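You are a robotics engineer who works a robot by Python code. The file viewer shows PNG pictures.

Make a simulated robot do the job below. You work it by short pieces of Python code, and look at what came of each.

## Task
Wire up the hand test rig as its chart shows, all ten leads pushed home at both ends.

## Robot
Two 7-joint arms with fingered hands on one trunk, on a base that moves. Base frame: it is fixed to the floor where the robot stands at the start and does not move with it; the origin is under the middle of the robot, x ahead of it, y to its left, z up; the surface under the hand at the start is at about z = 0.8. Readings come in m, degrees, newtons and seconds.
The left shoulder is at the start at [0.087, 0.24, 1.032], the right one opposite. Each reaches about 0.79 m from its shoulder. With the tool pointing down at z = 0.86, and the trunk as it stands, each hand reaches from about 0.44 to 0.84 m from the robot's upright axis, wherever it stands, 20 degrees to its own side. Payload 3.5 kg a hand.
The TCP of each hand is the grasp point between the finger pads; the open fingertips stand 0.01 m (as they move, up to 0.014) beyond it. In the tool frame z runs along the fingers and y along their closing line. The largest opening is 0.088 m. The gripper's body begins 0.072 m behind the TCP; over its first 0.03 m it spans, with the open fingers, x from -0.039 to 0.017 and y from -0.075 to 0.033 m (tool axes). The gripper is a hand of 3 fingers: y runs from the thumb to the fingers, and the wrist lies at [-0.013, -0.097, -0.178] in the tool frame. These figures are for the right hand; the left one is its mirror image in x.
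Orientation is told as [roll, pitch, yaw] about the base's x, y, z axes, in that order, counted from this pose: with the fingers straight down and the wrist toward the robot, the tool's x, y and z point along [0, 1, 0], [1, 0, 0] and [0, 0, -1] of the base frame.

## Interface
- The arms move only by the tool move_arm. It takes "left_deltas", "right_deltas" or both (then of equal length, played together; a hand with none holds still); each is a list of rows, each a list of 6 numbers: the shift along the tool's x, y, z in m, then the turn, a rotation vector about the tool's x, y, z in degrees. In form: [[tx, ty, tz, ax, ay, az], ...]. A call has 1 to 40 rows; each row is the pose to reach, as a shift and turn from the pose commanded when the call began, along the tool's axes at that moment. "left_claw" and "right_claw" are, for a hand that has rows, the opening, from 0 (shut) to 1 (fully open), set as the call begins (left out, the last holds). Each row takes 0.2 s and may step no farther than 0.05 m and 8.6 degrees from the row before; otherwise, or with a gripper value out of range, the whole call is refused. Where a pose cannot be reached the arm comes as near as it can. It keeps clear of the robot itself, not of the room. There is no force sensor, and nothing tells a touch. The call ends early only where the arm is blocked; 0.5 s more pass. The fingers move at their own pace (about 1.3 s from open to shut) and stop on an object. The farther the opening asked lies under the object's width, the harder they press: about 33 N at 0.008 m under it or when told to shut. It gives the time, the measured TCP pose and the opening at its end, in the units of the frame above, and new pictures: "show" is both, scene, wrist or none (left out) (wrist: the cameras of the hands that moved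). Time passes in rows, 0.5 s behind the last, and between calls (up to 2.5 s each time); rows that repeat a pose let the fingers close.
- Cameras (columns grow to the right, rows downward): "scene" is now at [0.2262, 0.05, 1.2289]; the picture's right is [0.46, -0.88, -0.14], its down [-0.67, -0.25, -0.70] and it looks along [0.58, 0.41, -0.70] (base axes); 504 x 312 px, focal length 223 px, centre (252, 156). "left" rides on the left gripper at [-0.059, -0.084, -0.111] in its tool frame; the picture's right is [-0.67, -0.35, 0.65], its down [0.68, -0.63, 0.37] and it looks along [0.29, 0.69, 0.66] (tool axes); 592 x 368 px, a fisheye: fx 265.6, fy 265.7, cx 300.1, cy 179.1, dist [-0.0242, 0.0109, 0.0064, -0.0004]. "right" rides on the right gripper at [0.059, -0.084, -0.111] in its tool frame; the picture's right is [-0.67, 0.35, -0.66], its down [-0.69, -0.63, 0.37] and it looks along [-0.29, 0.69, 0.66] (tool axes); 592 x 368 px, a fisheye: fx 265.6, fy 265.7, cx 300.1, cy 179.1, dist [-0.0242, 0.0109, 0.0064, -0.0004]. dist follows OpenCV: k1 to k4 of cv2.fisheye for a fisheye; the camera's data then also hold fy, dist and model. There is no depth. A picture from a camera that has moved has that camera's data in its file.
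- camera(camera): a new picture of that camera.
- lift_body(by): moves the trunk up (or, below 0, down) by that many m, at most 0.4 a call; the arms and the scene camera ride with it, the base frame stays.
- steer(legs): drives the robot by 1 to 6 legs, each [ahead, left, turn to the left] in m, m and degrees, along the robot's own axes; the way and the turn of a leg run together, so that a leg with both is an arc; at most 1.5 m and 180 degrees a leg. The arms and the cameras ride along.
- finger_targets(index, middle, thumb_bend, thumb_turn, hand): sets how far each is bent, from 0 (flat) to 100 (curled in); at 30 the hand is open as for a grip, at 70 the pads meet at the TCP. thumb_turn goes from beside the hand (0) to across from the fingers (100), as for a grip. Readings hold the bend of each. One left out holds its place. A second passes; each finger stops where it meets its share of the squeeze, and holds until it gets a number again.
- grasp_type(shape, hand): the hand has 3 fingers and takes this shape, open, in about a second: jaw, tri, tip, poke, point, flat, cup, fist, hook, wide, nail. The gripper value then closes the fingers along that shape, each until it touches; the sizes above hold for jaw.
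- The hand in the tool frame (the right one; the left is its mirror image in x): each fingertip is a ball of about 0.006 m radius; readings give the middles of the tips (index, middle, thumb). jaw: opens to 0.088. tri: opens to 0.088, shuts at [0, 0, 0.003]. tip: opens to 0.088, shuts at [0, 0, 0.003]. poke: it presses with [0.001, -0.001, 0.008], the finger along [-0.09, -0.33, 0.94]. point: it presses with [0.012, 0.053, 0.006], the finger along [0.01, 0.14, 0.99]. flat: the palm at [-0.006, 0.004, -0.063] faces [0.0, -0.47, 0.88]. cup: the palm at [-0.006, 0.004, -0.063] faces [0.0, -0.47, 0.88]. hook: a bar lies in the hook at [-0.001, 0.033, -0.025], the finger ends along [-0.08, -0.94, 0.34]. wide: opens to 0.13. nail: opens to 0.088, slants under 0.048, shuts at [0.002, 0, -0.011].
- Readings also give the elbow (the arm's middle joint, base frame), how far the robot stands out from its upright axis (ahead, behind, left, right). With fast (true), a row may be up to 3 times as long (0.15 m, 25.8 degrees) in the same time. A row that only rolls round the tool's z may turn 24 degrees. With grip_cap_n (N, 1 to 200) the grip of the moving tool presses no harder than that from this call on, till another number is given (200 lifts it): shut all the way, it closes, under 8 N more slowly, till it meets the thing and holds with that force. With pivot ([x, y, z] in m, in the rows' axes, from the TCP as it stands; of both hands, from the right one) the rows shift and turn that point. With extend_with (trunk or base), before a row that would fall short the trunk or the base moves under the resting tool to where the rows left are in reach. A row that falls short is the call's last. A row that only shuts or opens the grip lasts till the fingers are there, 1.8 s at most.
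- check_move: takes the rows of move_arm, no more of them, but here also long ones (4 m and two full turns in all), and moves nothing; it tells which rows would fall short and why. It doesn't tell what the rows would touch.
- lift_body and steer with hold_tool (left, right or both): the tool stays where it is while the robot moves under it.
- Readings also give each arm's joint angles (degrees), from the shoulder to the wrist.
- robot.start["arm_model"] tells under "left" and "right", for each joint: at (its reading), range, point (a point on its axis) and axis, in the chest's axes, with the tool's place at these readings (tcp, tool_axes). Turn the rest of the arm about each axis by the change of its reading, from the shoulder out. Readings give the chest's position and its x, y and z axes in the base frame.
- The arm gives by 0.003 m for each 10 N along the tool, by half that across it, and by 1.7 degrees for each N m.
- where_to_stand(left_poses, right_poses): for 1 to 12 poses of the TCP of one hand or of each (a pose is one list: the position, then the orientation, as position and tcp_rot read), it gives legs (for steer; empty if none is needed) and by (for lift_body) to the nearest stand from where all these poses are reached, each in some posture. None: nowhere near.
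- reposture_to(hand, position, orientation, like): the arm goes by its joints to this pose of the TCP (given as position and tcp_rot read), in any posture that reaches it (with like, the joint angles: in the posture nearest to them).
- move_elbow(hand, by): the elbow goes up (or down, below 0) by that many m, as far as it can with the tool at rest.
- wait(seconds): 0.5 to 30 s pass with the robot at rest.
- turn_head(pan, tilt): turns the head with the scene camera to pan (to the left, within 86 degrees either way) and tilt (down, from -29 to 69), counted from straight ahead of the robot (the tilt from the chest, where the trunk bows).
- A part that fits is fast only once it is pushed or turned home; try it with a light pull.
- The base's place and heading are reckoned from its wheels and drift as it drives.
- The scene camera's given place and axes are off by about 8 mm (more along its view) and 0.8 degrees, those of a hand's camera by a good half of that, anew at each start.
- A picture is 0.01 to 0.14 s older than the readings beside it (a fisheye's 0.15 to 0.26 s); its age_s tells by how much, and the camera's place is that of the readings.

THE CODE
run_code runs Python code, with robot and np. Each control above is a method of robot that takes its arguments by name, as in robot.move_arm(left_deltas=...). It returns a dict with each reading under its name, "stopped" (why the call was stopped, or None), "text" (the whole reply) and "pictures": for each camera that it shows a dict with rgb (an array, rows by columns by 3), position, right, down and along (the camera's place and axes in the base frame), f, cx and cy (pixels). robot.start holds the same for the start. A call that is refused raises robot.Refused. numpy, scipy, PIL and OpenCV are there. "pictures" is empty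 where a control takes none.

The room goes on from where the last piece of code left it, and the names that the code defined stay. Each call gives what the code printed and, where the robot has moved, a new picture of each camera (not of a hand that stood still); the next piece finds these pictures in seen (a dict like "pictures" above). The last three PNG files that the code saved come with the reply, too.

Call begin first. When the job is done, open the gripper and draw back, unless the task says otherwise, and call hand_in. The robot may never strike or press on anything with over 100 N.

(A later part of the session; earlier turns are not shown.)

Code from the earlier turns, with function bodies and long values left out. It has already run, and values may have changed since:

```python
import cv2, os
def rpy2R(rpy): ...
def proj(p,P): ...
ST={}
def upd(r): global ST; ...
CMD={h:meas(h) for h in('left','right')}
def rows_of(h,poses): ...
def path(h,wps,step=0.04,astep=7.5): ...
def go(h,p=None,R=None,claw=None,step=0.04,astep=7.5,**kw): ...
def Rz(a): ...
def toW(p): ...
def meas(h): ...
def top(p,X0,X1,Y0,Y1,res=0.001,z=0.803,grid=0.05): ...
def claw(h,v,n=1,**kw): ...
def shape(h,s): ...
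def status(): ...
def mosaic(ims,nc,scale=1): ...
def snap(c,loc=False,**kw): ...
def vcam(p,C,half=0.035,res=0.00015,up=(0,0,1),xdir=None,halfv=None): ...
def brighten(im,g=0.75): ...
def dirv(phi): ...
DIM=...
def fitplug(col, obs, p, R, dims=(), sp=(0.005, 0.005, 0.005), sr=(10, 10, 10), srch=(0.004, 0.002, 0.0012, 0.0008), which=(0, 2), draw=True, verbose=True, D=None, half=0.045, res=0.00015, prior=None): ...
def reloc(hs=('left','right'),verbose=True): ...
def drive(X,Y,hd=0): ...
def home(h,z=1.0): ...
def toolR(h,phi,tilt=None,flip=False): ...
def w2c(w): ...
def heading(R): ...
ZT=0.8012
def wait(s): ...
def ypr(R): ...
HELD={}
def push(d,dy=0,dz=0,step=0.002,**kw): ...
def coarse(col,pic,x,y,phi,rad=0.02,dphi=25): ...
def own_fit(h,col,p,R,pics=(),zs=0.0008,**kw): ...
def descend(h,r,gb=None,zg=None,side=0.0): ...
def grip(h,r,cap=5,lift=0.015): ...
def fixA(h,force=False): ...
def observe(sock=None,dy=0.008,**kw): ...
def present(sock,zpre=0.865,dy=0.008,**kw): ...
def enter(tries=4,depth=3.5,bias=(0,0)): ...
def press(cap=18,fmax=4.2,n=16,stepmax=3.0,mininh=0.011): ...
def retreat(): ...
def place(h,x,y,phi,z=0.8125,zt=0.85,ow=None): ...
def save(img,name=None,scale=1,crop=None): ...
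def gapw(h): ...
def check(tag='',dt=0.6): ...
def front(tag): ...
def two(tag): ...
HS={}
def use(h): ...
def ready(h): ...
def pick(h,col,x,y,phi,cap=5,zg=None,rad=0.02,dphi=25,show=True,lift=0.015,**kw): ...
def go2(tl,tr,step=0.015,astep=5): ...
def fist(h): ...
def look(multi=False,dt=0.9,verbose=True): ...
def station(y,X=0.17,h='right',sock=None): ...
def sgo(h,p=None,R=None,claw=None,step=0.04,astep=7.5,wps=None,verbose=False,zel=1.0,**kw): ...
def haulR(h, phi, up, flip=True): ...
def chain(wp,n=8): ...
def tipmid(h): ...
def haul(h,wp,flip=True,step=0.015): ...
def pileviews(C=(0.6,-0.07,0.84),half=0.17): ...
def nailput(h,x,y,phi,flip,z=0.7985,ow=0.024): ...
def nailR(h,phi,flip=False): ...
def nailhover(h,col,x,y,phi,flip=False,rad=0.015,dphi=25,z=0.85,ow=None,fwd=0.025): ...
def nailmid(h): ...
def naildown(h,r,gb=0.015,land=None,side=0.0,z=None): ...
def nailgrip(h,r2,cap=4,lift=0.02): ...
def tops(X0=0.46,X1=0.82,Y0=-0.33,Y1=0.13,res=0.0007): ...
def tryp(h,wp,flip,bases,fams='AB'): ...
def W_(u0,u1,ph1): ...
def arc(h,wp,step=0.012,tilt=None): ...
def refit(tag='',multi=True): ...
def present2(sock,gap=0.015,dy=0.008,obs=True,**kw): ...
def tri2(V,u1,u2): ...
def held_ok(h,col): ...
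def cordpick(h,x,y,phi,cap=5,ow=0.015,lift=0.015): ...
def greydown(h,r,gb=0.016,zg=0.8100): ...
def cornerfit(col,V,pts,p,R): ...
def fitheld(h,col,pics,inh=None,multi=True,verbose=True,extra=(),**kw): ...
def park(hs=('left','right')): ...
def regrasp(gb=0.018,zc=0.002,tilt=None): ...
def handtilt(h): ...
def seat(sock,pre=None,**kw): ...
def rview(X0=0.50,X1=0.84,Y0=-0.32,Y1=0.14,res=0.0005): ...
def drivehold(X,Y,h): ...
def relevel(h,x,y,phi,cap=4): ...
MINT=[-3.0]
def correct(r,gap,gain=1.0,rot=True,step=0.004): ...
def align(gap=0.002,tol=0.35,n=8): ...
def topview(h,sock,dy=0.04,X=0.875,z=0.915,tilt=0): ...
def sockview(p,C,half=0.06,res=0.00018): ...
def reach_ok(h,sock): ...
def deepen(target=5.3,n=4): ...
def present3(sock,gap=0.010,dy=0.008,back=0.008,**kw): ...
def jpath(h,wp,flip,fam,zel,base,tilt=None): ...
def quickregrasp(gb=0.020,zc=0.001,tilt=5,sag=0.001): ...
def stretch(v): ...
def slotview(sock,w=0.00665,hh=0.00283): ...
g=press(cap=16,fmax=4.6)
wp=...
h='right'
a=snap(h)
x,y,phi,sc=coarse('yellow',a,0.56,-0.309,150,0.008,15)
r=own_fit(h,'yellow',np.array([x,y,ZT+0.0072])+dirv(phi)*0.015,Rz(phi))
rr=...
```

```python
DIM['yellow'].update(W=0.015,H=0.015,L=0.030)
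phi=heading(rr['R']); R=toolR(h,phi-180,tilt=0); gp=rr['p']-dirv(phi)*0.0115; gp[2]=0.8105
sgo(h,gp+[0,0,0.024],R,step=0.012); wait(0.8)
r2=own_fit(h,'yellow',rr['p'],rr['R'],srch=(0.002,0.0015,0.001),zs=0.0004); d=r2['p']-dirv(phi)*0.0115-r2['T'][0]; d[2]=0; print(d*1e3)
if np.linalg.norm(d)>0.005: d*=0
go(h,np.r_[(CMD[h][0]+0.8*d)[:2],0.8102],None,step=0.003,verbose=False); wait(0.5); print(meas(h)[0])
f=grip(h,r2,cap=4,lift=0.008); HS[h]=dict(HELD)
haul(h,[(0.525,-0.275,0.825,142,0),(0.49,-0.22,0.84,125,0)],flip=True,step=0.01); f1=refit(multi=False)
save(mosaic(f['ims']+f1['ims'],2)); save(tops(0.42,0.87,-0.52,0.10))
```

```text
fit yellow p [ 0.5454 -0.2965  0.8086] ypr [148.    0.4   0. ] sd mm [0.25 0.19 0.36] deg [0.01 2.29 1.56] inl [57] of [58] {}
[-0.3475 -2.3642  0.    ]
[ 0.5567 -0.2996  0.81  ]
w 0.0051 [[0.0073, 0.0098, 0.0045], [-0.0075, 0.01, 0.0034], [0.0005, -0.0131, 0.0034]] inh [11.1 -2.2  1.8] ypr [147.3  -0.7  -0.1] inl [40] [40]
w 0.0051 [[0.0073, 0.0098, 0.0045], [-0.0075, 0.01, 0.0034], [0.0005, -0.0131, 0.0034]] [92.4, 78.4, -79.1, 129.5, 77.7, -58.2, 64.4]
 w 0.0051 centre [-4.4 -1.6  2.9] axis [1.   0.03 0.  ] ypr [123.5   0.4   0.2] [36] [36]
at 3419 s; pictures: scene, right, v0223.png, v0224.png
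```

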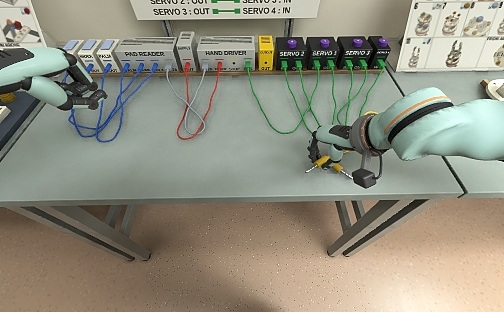

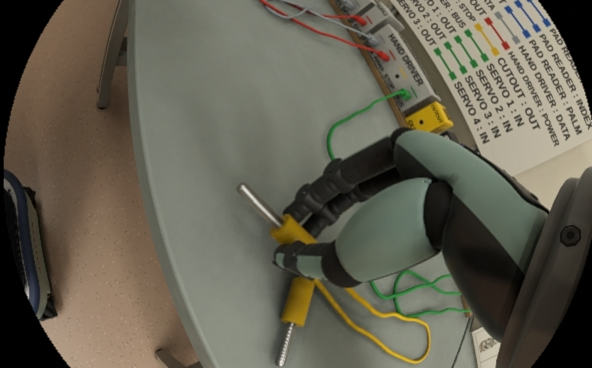

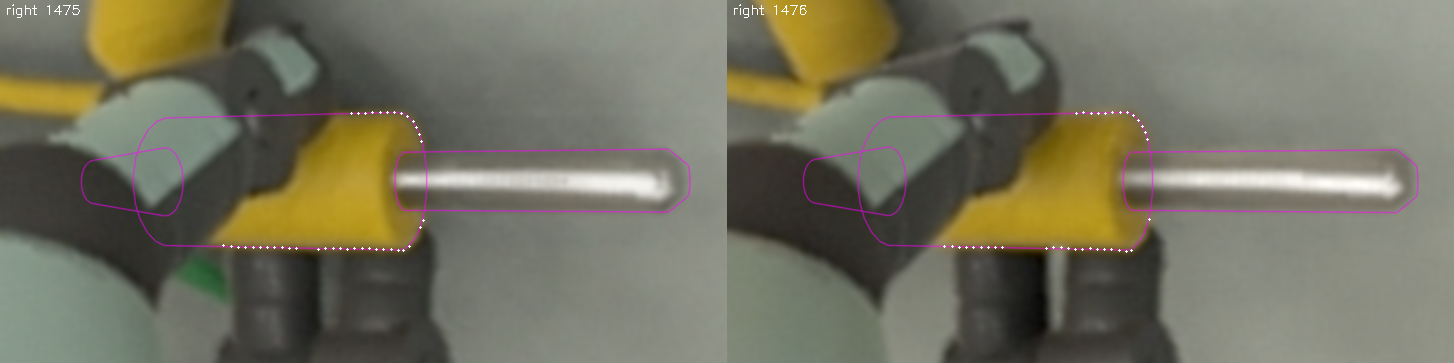

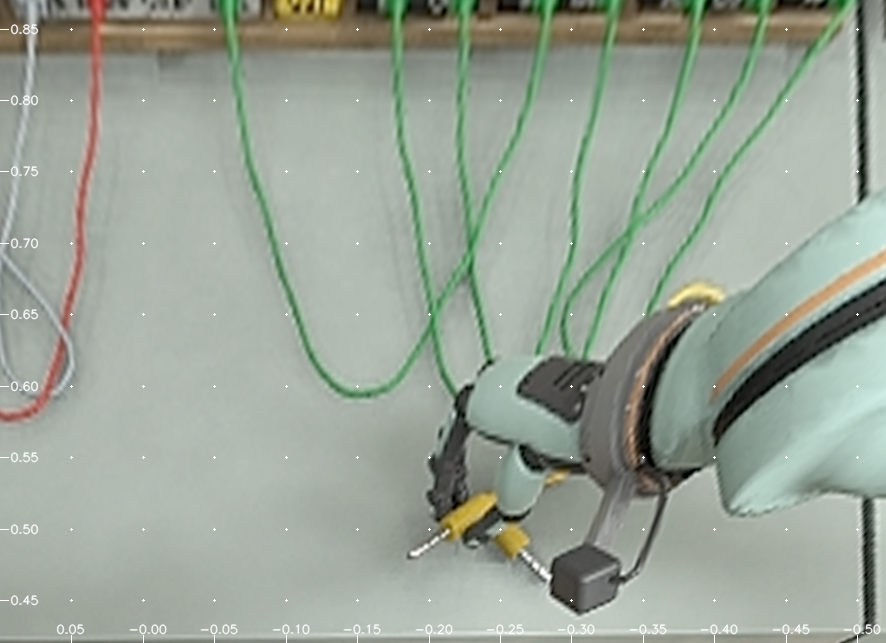

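```python
haul(h,[(0.515,-0.15,0.84,100,0),(0.56,-0.09,0.84,78,0)],flip=True,step=0.01); f1=refit(multi=False); a=snap(h)
save(tops(0.42,0.87,-0.52,0.10)); save(brighten(snap('left')['rgb']))
```

```text
w 0.0093 [[0.0073, 0.0099, 0.0029], [-0.0081, 0.0085, 0.0045], [0.0011, -0.0142, 0.0028]] [108.1, 38.8, -86.5, 103.5, 88.8, -102.0, 135.5]
 w 0.0088 centre [-4.6 -1.5  2.8] axis [1.   0.05 0.  ] ypr [75.3  0.3 -0.1] [30] [30]
at 3427 s; pictures: scene, right, v0225.png, v0226.png
```

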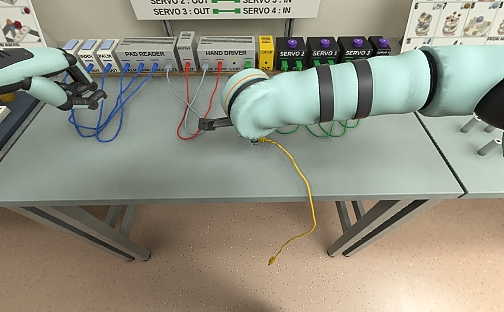

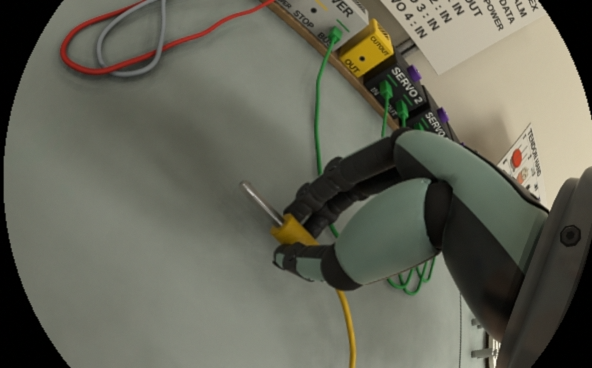

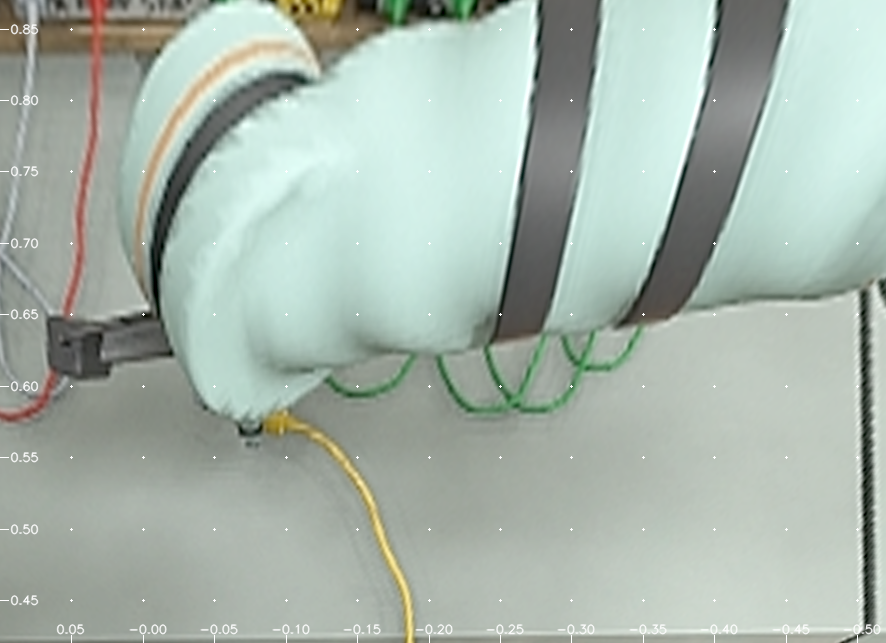

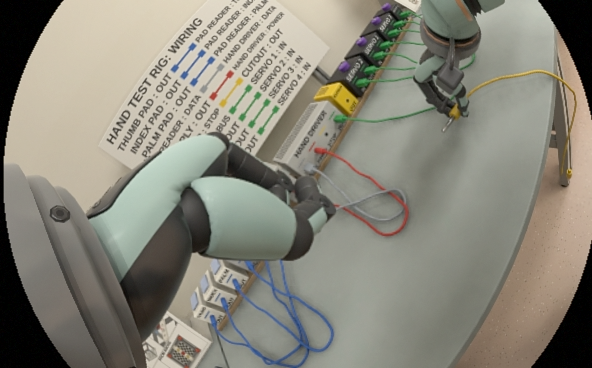

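```python
haul(h,[(0.60,-0.075,0.828,68,0),(0.66,-0.05,0.822,60,0)],flip=True,step=0.006); f1=refit(multi=False)
save(mosaic(f1['ims'],1))
for base in [(0.08,-0.05),(0.10,0.0),(0.12,0.05)]:
    tryp('right',[(0.66,-0.05,0.822,60,0),(0.73,-0.03,0.812,45,0),(0.735,-0.03,0.812,35,0)],True,[base],fams='A')
    tryp('left',[(0.54,-0.10,0.86,20,0),(0.54,-0.10,0.794,20,0)],False,[base],fams='A')
status()
```

```text
w 0.006 [[0.0071, 0.0109, 0.0044], [-0.0074, 0.009, 0.0043], [0.0004, -0.0145, 0.0035]] [107.7, 17.8, -85.7, 59.9, 90.5, -100.8, 129.7]
 w 0.006 centre [-3.7 -2.4  2.3] axis [1.  0.1 0. ] ypr [54.5  0.2 -0.2] [40] [41]
right flip True (0.08, -0.05) [('A', 1.02, 0.0, 18), ('A', 1.1, 0.0, 19), ('A', 1.18, 0.0, 23)]
left flip False (0.08, -0.05) [('A', 1.02, 0.0, 29), ('A', 1.1, 0.0, 28), ('A', 1.18, 0.0, 29)]
right flip True (0.1, 0.0) [('A', 1.02, 0.0, 10), ('A', 1.1, 0.0, 14), ('A', 1.18, 0.0, 17)]
left flip False (0.1, 0.0) [('A', 1.02, 0.0, 32), ('A', 1.1, 0.0, 32), ('A', 1.18, 0.0, 32)]
right flip True (0.12, 0.05) [('A', 1.02, 0.0, 3), ('A', 1.1, 0.0, 8), ('A', 1.18, 0.0, 14)]
left flip False (0.12, 0.05) [('A', 1.02, 0.0, 37), ('A', 1.1, 0.0, 37), ('A', 1.18, 0.0, 37)]
left [0.4767 0.1511 1.0035] [  0.1 -15.1 -25.4] cmderr [-1.2  1.4  0.1] w 0.0804 fist q [99.1, 106.2, -62.7, 138.4, 95.2, -56.1, 60.7] elb [0.177 0.451 1.143]
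right [ 0.659  -0.0474  0.8203] [ -0.   -0.4 -29.8] cmderr [-1.   2.6 -1.7] w 0.006 tri q [107.7, 17.8, -85.7, 59.9, 90.5, -100.8, 129.7] elb [ 0.414 -0.25   1.047]
base [-0.0016 -0.0667 -0.387 ] chest [ 0.0556 -0.0642  1.0408] t 3437.1
at 3437 s; pictures: scene, right, v0227.png
```

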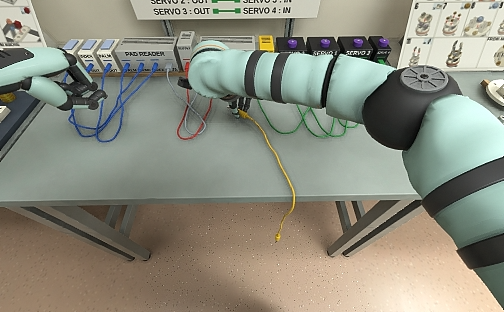

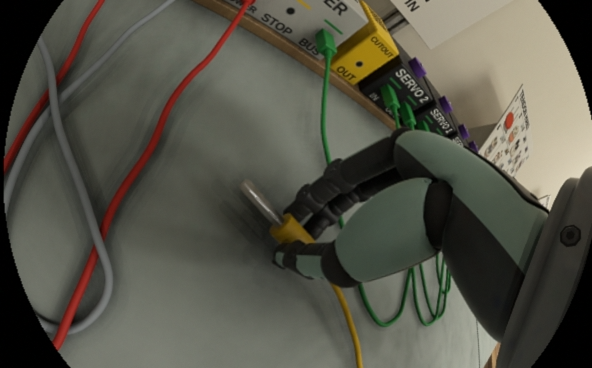

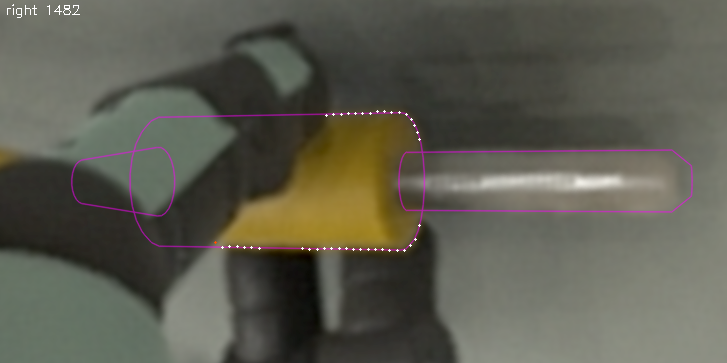

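```python
drivehold(0.10,0.0,'right'); f1=refit(multi=False)
haul(h,[(0.70,-0.035,0.82,48,0),(0.745,-0.02,0.817,33,0)],flip=True,step=0.006); f1=refit(multi=False)
go(h,[0.745,-0.02,0.8115],None,step=0.003,verbose=False)
sgo('left',[0.60,0.13,0.93],nailR('left',20)); wait(0.8); b=snap('left',True)
save(brighten(top(b,0.40,0.80,-0.25,0.12,res=0.0005,z=0.803))); status()
```

```text
w 0.0086 centre [-3.6 -2.5  1.3] axis [ 1.    0.07 -0.01] ypr [56.2 -0.1  0.2] [38] [38]
w 0.0054 [[0.0075, 0.0091, 0.0042], [-0.0072, 0.0089, 0.0041], [0.0009, -0.0137, 0.0026]] [109.8, 14.7, -91.8, 51.4, 107.4, -114.2, 154.6]
 w 0.0054 centre [-2.6 -4.5  0.7] axis [ 1.    0.07 -0.03] ypr [29.3 -2.1 -0.1] [33] [33]
loc left 1485 n 22 / 22 face 3 med 0.07 d mm [0.2 1.5 0.3] deg [-0.07 -0.06  0.09] sd [0.27 0.28 0.38]
left [0.6003 0.1302 0.9287] [  0.    0.  -69.9] cmderr [ 0.3  0.2 -1.3] w 0.0804 fist q [95.0, 76.6, -65.6, 114.0, 124.6, -65.1, 5.9] elb [0.408 0.456 1.094]
right [ 0.7459 -0.0204  0.8127] [  0.2  -0.2 -56.8] cmderr [ 0.9 -0.4  1.2] w 0.0059 tri q [109.4, 14.5, -92.0, 51.3, 106.8, -113.8, 154.6] elb [ 0.501 -0.163  1.052]
base [ 0.0939  0.0018 -0.787 ] chest [0.1494 0.0012 1.0426] t 3450.9
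at 3451 s; pictures: scene, right, left, v0228.png
```

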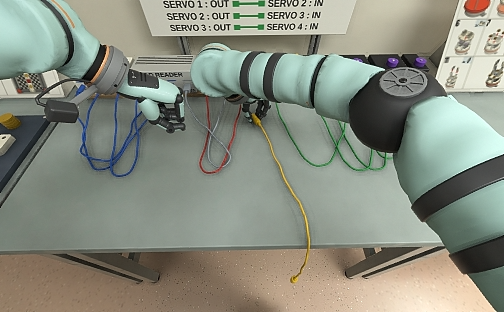

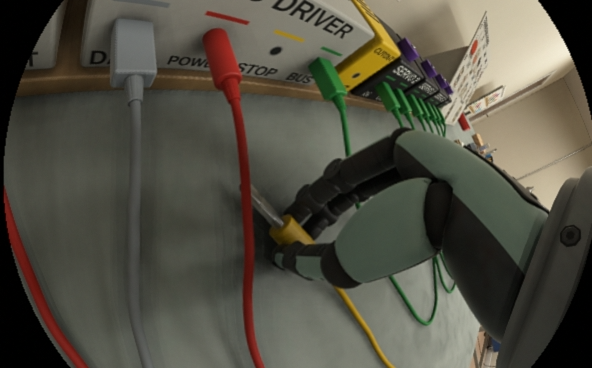

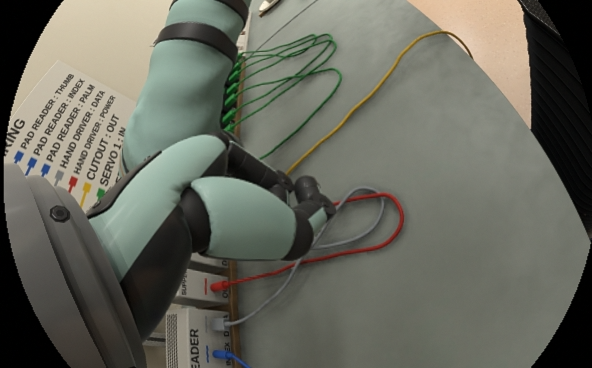

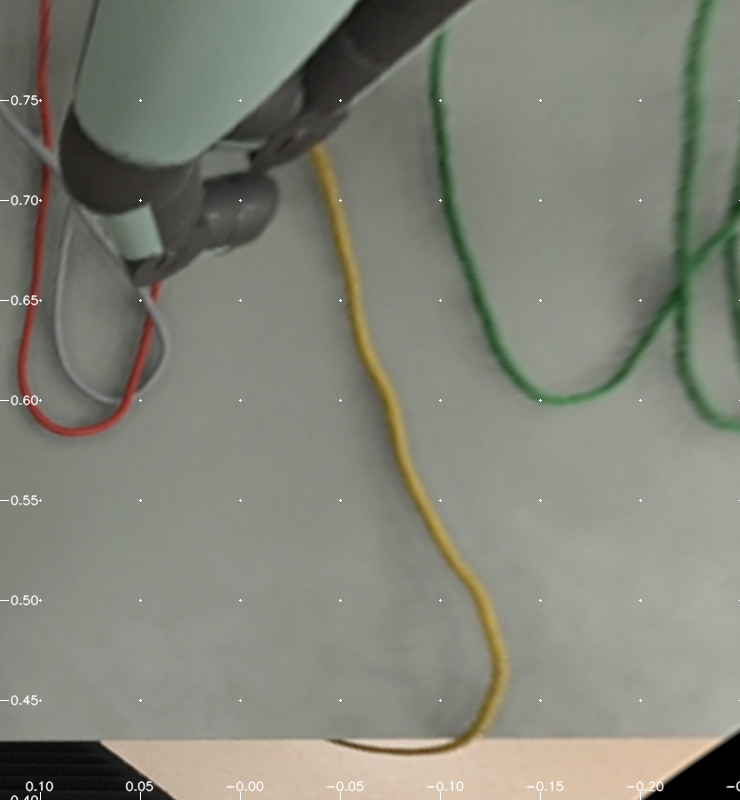

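```python
s=snap('scene')
def ymask(p):
    c=p['rgb'].astype(float); return np.clip((c[...,0]+c[...,1])/2-c[...,2]-25,0,None)*(c[...,0]>c[...,1])
def cordpts(pa,pb,Xs,yr=(-0.2,0.02),zr=(0.80,0.85)):
    Ma,Mb=[cv2.GaussianBlur(ymask(p),(0,0),0.8).astype(np.float32) for p in (pa,pb)]; out=[]
    for X in Xs:
        Y,Z=np.meshgrid(np.arange(*yr,0.0005),np.arange(*zr,0.0005)); P=np.c_[np.full(Y.size,X),Y.ravel(),Z.ravel()]; sc=1
        for M,p in ((Ma,pa),(Mb,pb)):
            u=proj(p,P).reshape(*Y.shape,2).astype(np.float32); sc=sc*cv2.remap(M,u[...,0],u[...,1],cv2.INTER_LINEAR)
        out.append(P[np.argmax(sc)])
    return np.array(out)
print(cordpts(s,b,np.arange(0.44,0.70,0.03)))
upd(robot.move_elbow(hand='right',by=0.10)); print(toW(ST['right_elbow']),ST['right_joint angles'],ST['right_gripper_width'])
for X,Y in ((0.52,-0.09),(0.55,-0.08),(0.58,-0.07)):
    ps=path('left',[([X-0.02,0.06,0.90],nailR('left',15)),([X,Y,0.84],nailR('left',15)),([X,Y,0.794],nailR('left',15))],0.03,7)
    print(X,robot.check_move(left_deltas=rows_of('left',ps))['text'][:230])
```

```text
[[ 0.44   -0.1025  0.8165]
 [ 0.47   -0.0975  0.828 ]
 [ 0.5    -0.0885  0.829 ]
 [ 0.53   -0.0775  0.822 ]
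 [ 0.56   -0.0685  0.817 ]
 [ 0.59   -0.0625  0.816 ]
 [ 0.62   -0.052   0.813 ]
 [ 0.65   -0.0445  0.815 ]
 [ 0.68   -0.0345  0.8175]]
[ 0.4794 -0.1226  1.1101] [124.8, 8.0, -129.2, 50.6, 133.1, -88.2, 143.5] 0.006
0.52 every row is in reach
left fingertips at the last pose, as now bent (base frame): [[0.461, 0.273, 0.841], [0.471, 0.281, 0.84], [0.462, 0.25, 0.808]]
0.55 every row is in reach
left fingertips at the last pose, as now bent (base frame): [[0.486, 0.292, 0.841], [0.497, 0.3, 0.84], [0.487, 0.269, 0.808]]
0.58 left hand would fall short: row 8, 9, 10 (row 8: the arm would meet the other arm; short by 0.024 m and 0.0 degrees; another posture of the arm reaches the last pose; with extend_with the robot looks for a place from which the row
at 3453 s; pictures: scene
```

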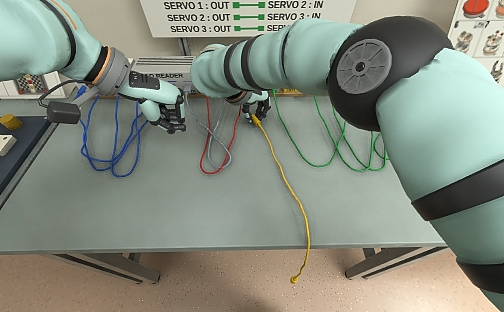

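```python
shape('left','nail')
sgo('left',wps=[([0.52,0.05,0.90],nailR('left',20)),([0.545,-0.083,0.835],nailR('left',20))],claw=w2c(0.024)); wait(0.9)
b2=snap('left',True,verbose=False); s2=snap('scene')
print(cordpts(b,b2,np.arange(0.50,0.60,0.015)))
save(brighten(vcam(b2,b2['tcp']['left'][0]+[0,0,-0.01],0.06,0.0002)['rgb'])); status()
```

```text
[[ 0.5    -0.106   0.815 ]
 [ 0.515  -0.099   0.813 ]
 [ 0.53   -0.094   0.809 ]
 [ 0.545  -0.0895  0.806 ]
 [ 0.56   -0.088   0.8   ]
 [ 0.575  -0.075   0.8105]
 [ 0.59   -0.079   0.8005]]
left [ 0.5452 -0.0833  0.8337] [  0.    0.  -69.9] cmderr [ 0.2 -0.3 -1.3] w 0.026 nail q [99.1, 39.3, -77.9, 110.8, 85.4, -60.0, 46.3] elb [0.507 0.295 1.042]
right [ 0.7447 -0.0197  0.8135] [  0.2  -0.2 -56.8] cmderr [-0.3  0.3  2. ] w 0.0068 tri q [125.3, 8.2, -129.0, 51.1, 133.1, -88.4, 143.8] elb [ 0.481 -0.122  1.109]
base [ 0.0939  0.0018 -0.787 ] chest [0.1505 0.0008 1.0424] t 3457.2
at 3457 s; pictures: scene, left, v0229.png
```

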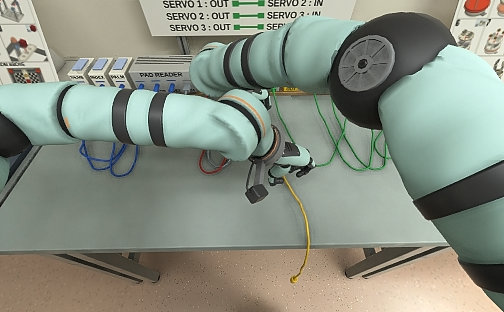

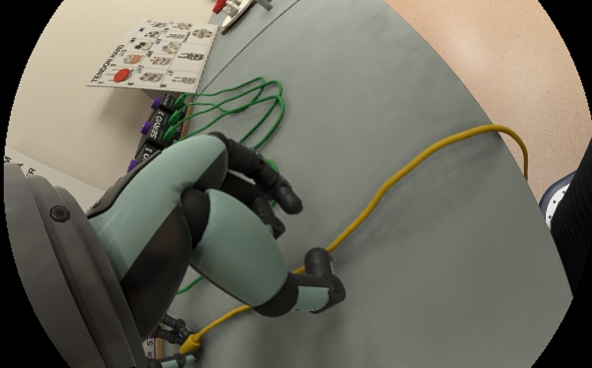

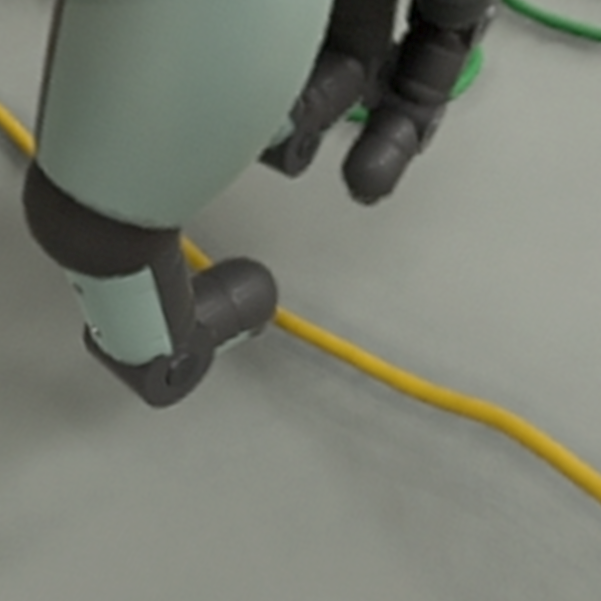

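```python
go('left',[0.546,-0.0875,0.812],None,step=0.008,verbose=False); go('left',[0.546,-0.0875,0.7945],None,step=0.005,verbose=False); wait(0.5); c0=snap('left')
claw('left',0,n=7,grip_cap_n=6,verbose=False); wait(0.6); print(ST['left_gripper_width'],ST['left_fingertips'])
go('left',[0.546,-0.0875,0.806],None,step=0.004,verbose=False); wait(0.8); c1=snap('left'); print(ST['left_gripper_width'],ST['left_fingertips'])
save(mosaic([brighten(vcam(c,c['tcp']['left'][0]+[0,0,0.011],0.05,0.00018)['rgb']) for c in (c0,c1)],2))
```

```text
0.0015 [[-0.0029, 0.0046, -0.011], [0.0068, -0.003, -0.0472], [-0.0022, -0.0079, -0.0116]]
0.0012 [[-0.0029, 0.0046, -0.011], [0.0068, -0.0011, -0.0492], [-0.0025, -0.0094, -0.0126]]
at 3466 s; pictures: scene, left, v0230.png
```

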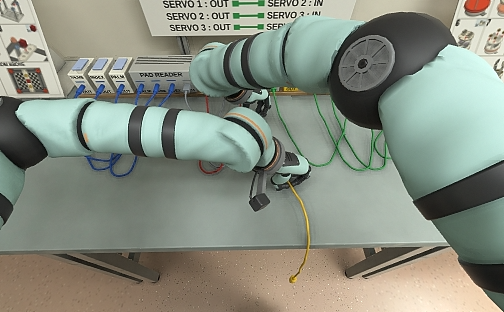

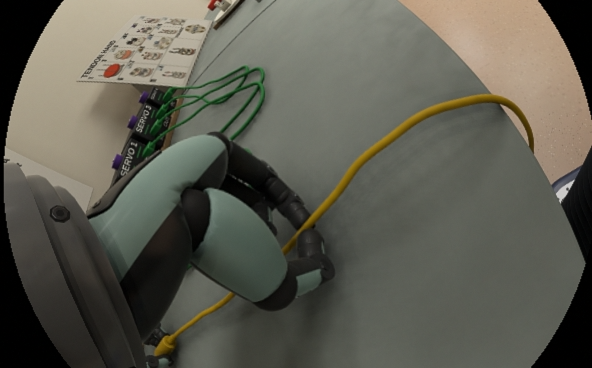

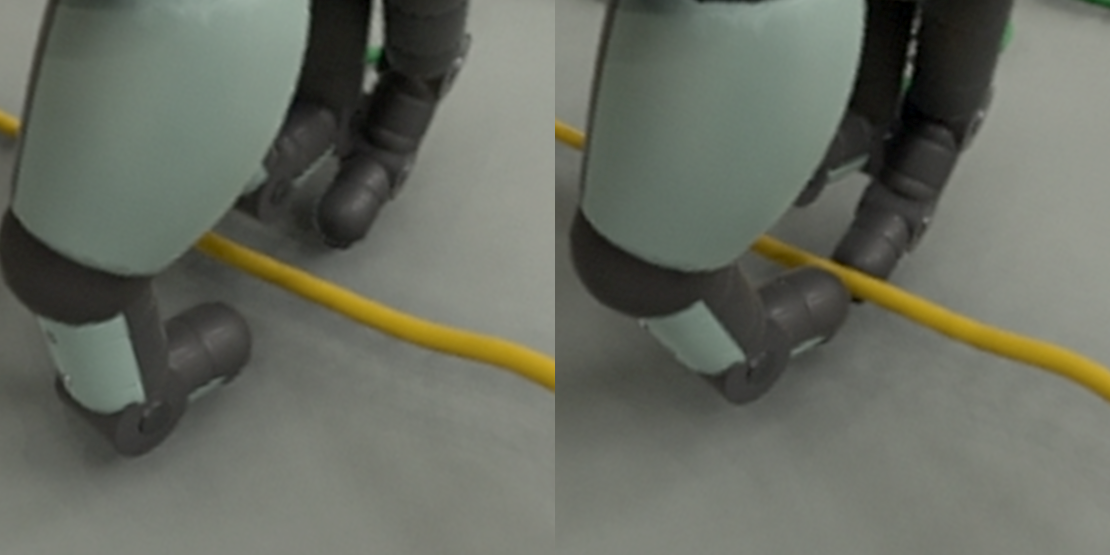

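```python
claw(h,w2c(0.024),n=4,verbose=False); wait(0.6); a0=snap(h); HELD.clear()
go(h,CMD[h][0]+[0,0,0.06],None,step=0.012,verbose=False); wait(0.4); a1=snap(h)
sgo(h,wps=[([0.77,-0.05,0.89],toolR(h,-120)),([0.78,-0.07,0.89],toolR(h,-60)),([0.775,-0.02,0.865],toolR(h,0)),([0.77,-0.008,0.86],toolR(h,22))]); wait(0.9); a=snap(h)
save(mosaic([a0['rgb'],a1['rgb']],2)); save(brighten(top(a,0.66,0.84,-0.12,0.08,res=0.0003,z=0.809,grid=0.01))); status()
```

```text
NOT REACHABLE right right hand would fall short: row 6, 7 (row 6: the arm is stretched; short by 0.005 m and 7.0 degrees; the last pose is in reach with the trunk moved by -0.05 m; with extend_with the robot looks for a place from which the rows are in reach)
Traceback (most recent call last):
  File "code329", line 3, in <module>
    sgo(h,wps=[([0.77,-0.05,0.89],toolR(h,-120)),([0.78,-0.07,0.89],toolR(h,-60)),([0.775,-0.02,0.865],toolR(h,0)),([0.77,-0.008,0.86],toolR(h,22))]); wait(0.9); a=snap(h)
    ~~~^^^^^^^^^^^^^^^^^^^^^^^^^^^^^^^^^^^^^^^^^^^^^^^^^^^^^^^^^^^^^^^^^^^^^^^^^^^^^^^^^^^^^^^^^^^^^^^^^^^^^^^^^^^^^^^^^^^^^^^^^^^^^^^^^^^^^^^^^^^^^^
  File "code117", line 12, in sgo
    print('NOT REACHABLE',h,t.split('\n')[0]); raise RuntimeError('unreachable')
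                                               ^^^^^^^^^^^^^^^^^^^^^^^^^^^^^^^^^
RuntimeError: unreachable
at 3476 s; pictures: scene, right
```

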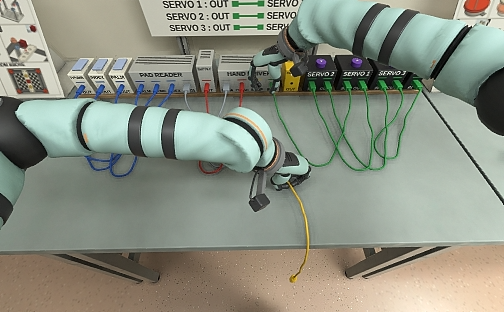

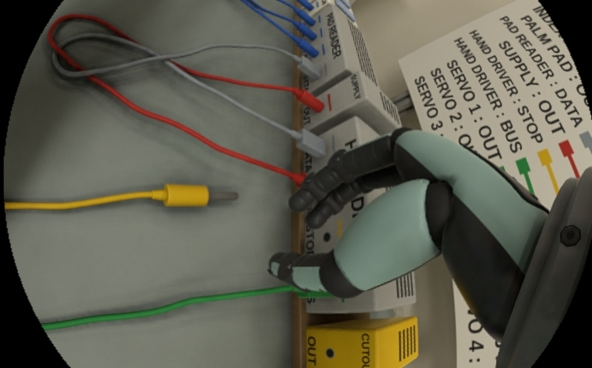

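```python
status(); wait(0.5); a=snap(h)
x,y,phi,sc=coarse('yellow',a,0.742,-0.021,28,0.01,20); print(x,y,phi,sc)
r=own_fit(h,'yellow',np.array([x,y,ZT+0.0075])+dirv(phi)*0.015,Rz(phi),zs=0.0004)
for ph in (heading(r['R']),20,15):
    gp=r['p']-dirv(heading(r['R']))*0.016; gp[2]=0.81
    print(ph,robot.check_move(right_deltas=rows_of(h,path(h,[(gp+[0,0,0.025],toolR(h,ph)),(gp,toolR(h,ph))],0.02,6)))['text'][:150])
save(mosaic(r['ims'],1))
```

```text
left [ 0.5475 -0.0879  0.8032] [  0.   0. -70.] cmderr [ 1.5 -0.4 -2.8] w 0.0011 nail q [95.6, 37.1, -79.2, 108.9, 80.7, -58.4, 45.8] elb [0.506 0.291 1.021]
right [ 0.7787 -0.045   0.8782] [-4.2 -0.3 60.1] cmderr [ 1.2 -0.   0.7] w 0.0234 tri q [104.6, 41.0, -80.2, 63.4, 121.1, -58.3, -5.7] elb [ 0.501 -0.308  1.074]
base [ 0.0939  0.0018 -0.787 ] chest [0.1494 0.0001 1.0426] t 3475.7
0.7429543235970959 -0.01344425606098077 16 0.6454989431465105
fit yellow p [ 0.7536 -0.0108  0.8086] ypr [15.6 -1.7  0. ] sd mm [0.21 0.15 0.33] deg [0.01 2.   0.59] inl [122] of [122] {}
15.555429583662162 every row is in reach
right fingertips at the last pose, as now bent (base frame): [[0.635, 0.422, 0.806], [0.648, 0.43, 0.807], [0.663, 0.393, 0.808]
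20 every row is in reach
right fingertips at the last pose, as now bent (base frame): [[0.635, 0.42, 0.806], [0.646, 0.43, 0.807], [0.664, 0.394, 0.808]]
15 every row is in reach
right fingertips at the last pose, as now bent (base frame): [[0.636, 0.422, 0.806], [0.648, 0.43, 0.807], [0.663, 0.393, 0.808]
at 3476 s; pictures: scene, v0231.png
```

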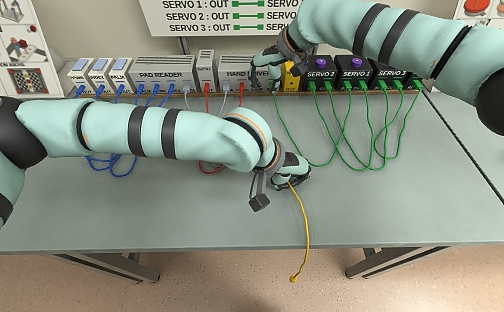

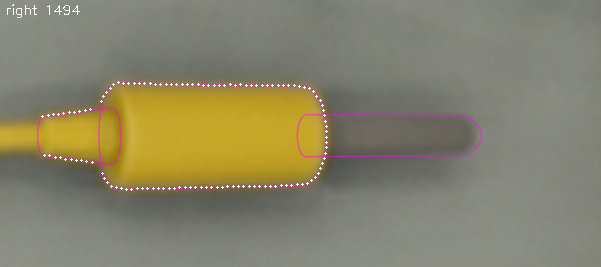

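```python
r2=descend(h,r,gb=0.0165,zg=0.8100); z=meas(h)[0][2]; print(z)
if z>0.8108: go(h,CMD[h][0]+[0,0,0.8104-z],None,verbose=False); wait(0.4)
f=grip(h,r2,cap=4.5,lift=0.008); HS[h]=dict(HELD)
for k in range(2): f=refit('t%d'%k,multi=False); print(ST['right_fingertips'])
save(mosaic(r2['ims']+f['ims'],2))
```

```text
fit yellow p [ 0.7528 -0.0103  0.8099] ypr [16.9  1.2  0. ] sd mm [0.22 0.36 0.41] deg [0.01 1.47 1.16] inl [89] of [91] {}
xy error mm [-1.2  0.5  0. ]
0.8096999999999992
w 0.0089 [[0.0068, 0.011, 0.0035], [-0.0077, 0.0107, 0.0038], [0.0001, -0.0124, 0.0032]] inh [-17.8  -3.    2. ] ypr [12.2 -1.4 -0. ] inl [59] [59]
t0 w 0.0089 centre [-2.7 -2.3  1. ] axis [-1.   -0.08  0.02] ypr [11.1 -2.6  0. ] [61] [61]
[[0.0068, 0.011, 0.0035], [-0.0077, 0.0107, 0.0038], [0.0001, -0.0124, 0.0032]]
t1 w 0.0089 centre [-2.6 -2.3  1. ] axis [-1.   -0.09  0.02] ypr [11.  -2.8  0. ] [61] [61]
[[0.0068, 0.011, 0.0035], [-0.0077, 0.0107, 0.0038], [0.0001, -0.0124, 0.0032]]
at 3488 s; pictures: scene, right, v0232.png
```

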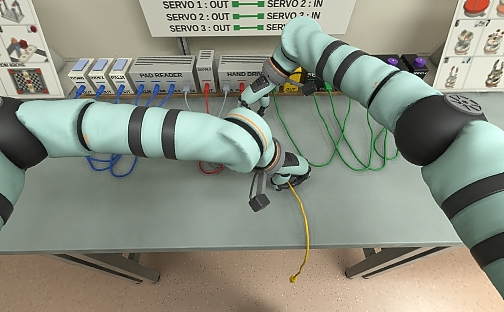

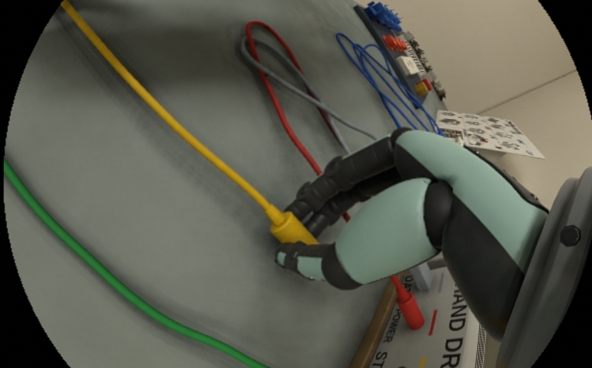

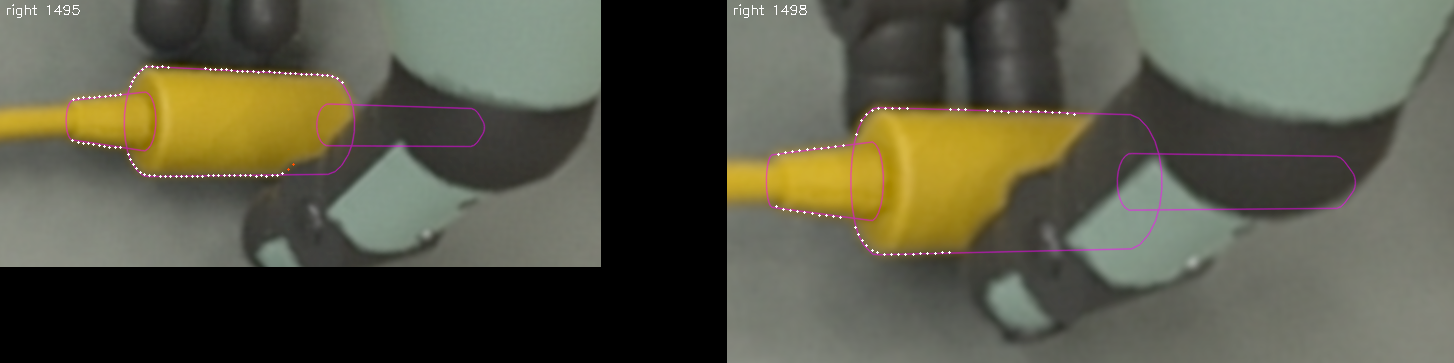

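```python
go('left',CMD['left'][0]+[0,0,-0.008],None,step=0.004,verbose=False); claw('left',w2c(0.024),n=4,verbose=False); wait(0.5)
go('left',CMD['left'][0]+[0,0,0.05],None,step=0.012,verbose=False); f=refit('free',multi=False)
sgo('left',[0.55,0.08,0.93],None); fist('left'); sgo('left',*home('left'))
drivehold(0.16,0.03,'right'); f=refit('driven',multi=False)
sgo('left',[0.72,0.17,0.93],rpy2R([0,-22,-12])); reloc(('left',))
arc(h,[(0.765,-0.024,0.836,8),(0.785,-0.026,0.8425,3)],step=0.006)
HELD['sock']='dSTOP'; observe('dSTOP',dy=0.012); r=look(multi=True)
save(mosaic(r['ims'],2))
```

```text
free w 0.0086 centre [-2.8 -2.6  1. ] axis [-1.   -0.06  0.03] ypr [12.4 -2.5 -0. ] [61] [61]
driven w 0.0101 centre [-1.9 -2.1  0.7] axis [-0.99 -0.09  0.05] ypr [10.6 -1.5 -0.3] [61] [61]
loc left 1501 n 47 / 47 face 14 med 0.04 d mm [1.6 1.6 0.1] deg [ 0.02 -0.04  0.11] sd [0.06 0.17 0.16]
reloc: base [ 0.1537  0.0277 -0.487 ] -> [ 0.1556  0.0284 -0.3752]
tip [-14.66  -0.47  -1.28] ypr [ 1.5 -0.2 -0.3] gap 44.6 inh [-17.6  -1.7   3.1] hand-cmd [ 2.5 -2.5 -1.2] inl [56, 48] [56, 63] loc 12 48 w 0.0087
at 3513 s; pictures: scene, right, left, v0233.png
```

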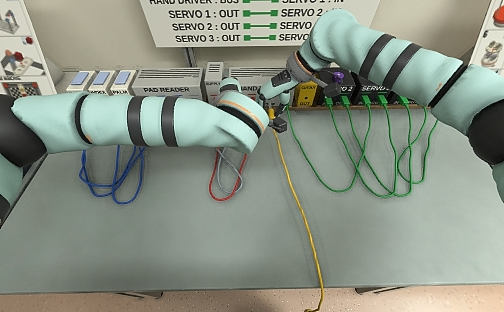

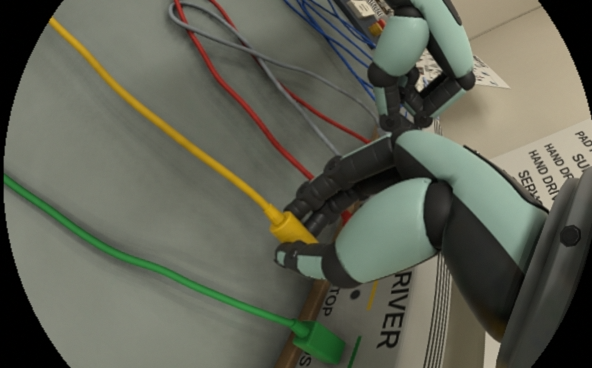

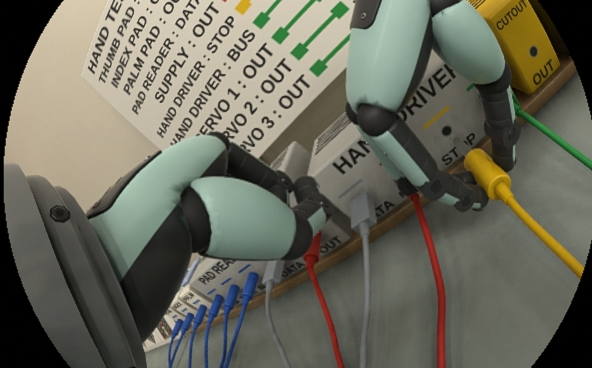

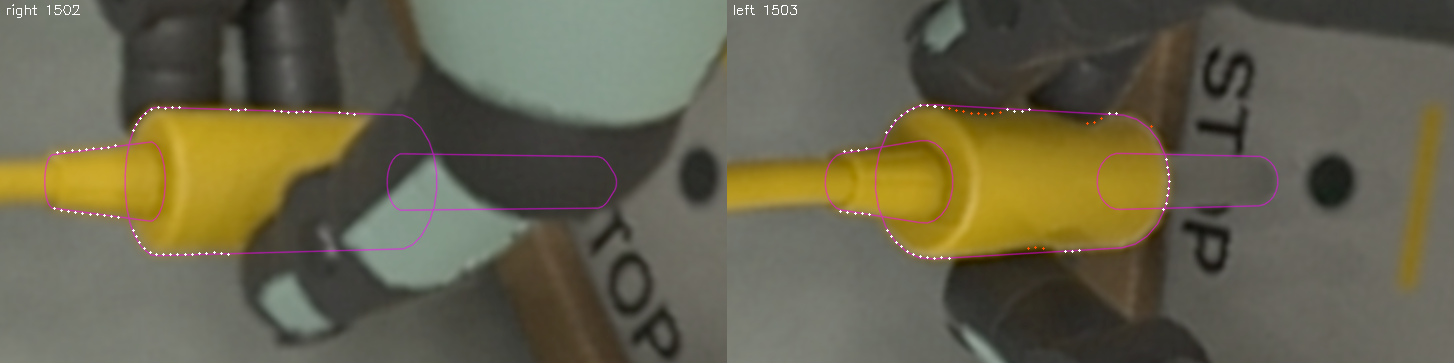

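```python
MINT[0]=0.0
correct(r,0.006); r=look(); ok=align(gap=0.002,tol=0.4,n=5); r=HELD['r']; print(ok,handtilt(h))
save(mosaic(r['ims'],2)); save(slotview('dSTOP',0.0036,0.0036))
```

```text
tip [-6.55 -0.28  0.07] ypr [ 0.2  0.  -0.2] gap 36.5 inh [-17.6  -1.7   3.1] hand-cmd [ 1.9 -3.  -1.1] inl [58, 54] [58, 67] loc 13 48 w 0.0087
tip [-1.87  0.47  0.43] ypr [ 0.3 -0.1 -0.2] gap 31.9 inh [-17.7  -1.7   3.1] hand-cmd [ 2.  -2.4 -0.8] inl [55, 55] [55, 68] loc 11 45 w 0.0087
tip [-1.88  0.43  0.42] ypr [ 0.2 -0.1 -0.2] gap 31.9 inh [-17.7  -1.7   3.1] hand-cmd [ 2.2 -2.1 -0.5] inl [55, 55] [55, 68] loc 11 45 w 0.0087
tip [-1.93 -0.06 -0.11] ypr [ 0.1 -0.1 -0.2] gap 31.9 inh [-17.7  -1.7   3.1] hand-cmd [ 2.2 -2.2 -0.7] inl [57, 55] [57, 67] loc 11 45 w 0.0087
True 3.82393040995764
at 3520 s; pictures: scene, right, v0234.png, v0235.png
```

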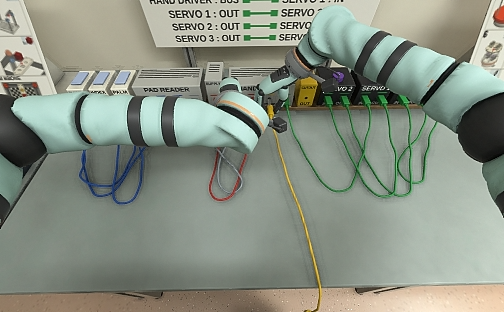

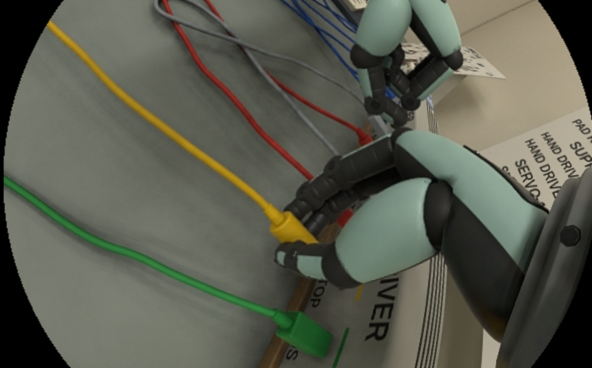

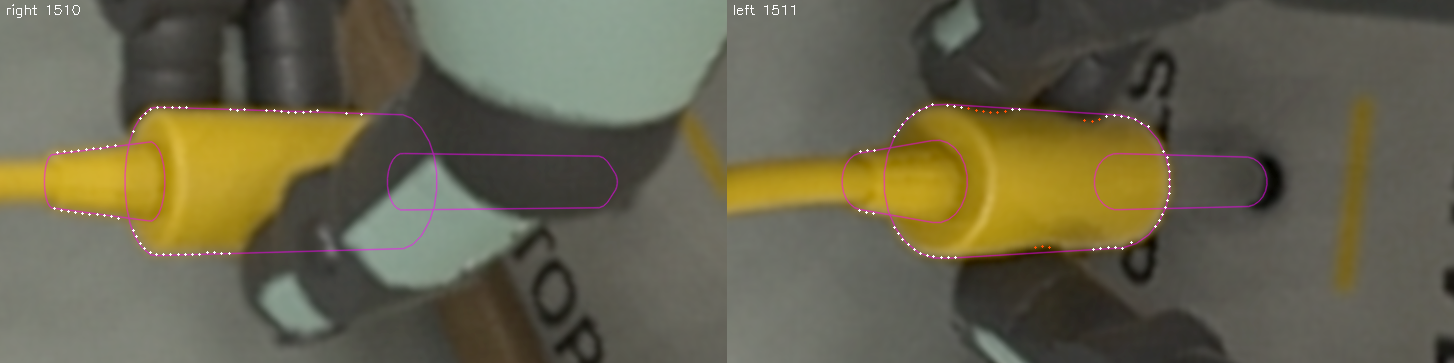

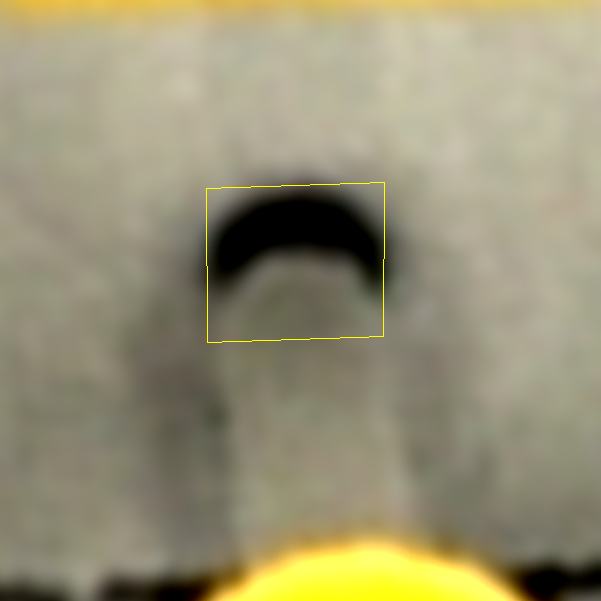

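```python
claw(h,0,n=2,grip_cap_n=7,verbose=False); HELD['b0']=(r['T'][0]-CMD[h][0])[0]*1e3
def longpush(target=22,n=8):
    r=HELD['r']; h=HELD['h']
    for k in range(n):
        if r['e'][0]>=target: break
        yw,pt,_=ypr(r['R']); lev=(0.85-r['T'][0][0])*1e3 if r['e'][0]>1 else 0
        x0=abs(r['inh'][0][0]); e0=r['e'][0]
        r=push(6 if k==0 else 4.5,np.clip(np.radians(yw)*lev*0.6,-1,1),np.clip(-np.radians(pt)*lev*0.6,-1,1)+(0.3 if k==0 else 0))
        if x0-abs(r['inh'][0][0])>0.0018 or r['e'][0]-e0<1.5: print('resisting'); break
    return r
r=longpush(); save(mosaic(r['ims'],2))
```

```text
tip [ 4.04 -0.05  0.46] ypr [-0.6 -1.  -0.2] gap 26.0 inh [-17.5  -1.1   3. ] hand-cmd [ 2.3 -2.4 -0.9] inl [59, 56] [60, 70] loc 13 45 w 0.0072
tip [ 8.66 -0.23  0.21] ypr [-0.5  0.1 -0.2] gap 21.3 inh [-17.9  -1.7   3.3] hand-cmd [ 2.  -1.9 -0.8] inl [56, 46] [56, 59] loc 14 45 w 0.0077
tip [11.66 -0.11  0.46] ypr [ 0.4 -0.4 -0.2] gap 18.3 inh [-17.2  -1.4   3.1] hand-cmd [ 1.2 -2.3 -0.9] inl [63, 42] [63, 53] loc 14 45 w 0.0077
tip [16.97  0.33 -0.09] ypr [ 1.   0.6 -0.3] gap 13.0 inh [-17.3  -1.5   3. ] hand-cmd [ 2.  -2.2 -1.2] inl [56, 27] [57, 40] loc 11 45 w 0.0082
tip [18.42  0.39 -0.34] ypr [ 0.4  1.3 -0.2] gap 11.6 inh [-16.2  -1.9   3.1] hand-cmd [ 0.1 -1.7 -0.6] inl [61, 30] [61, 39] loc 10 45 w 0.008
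resisting
at 3531 s; pictures: scene, right, v0236.png
```

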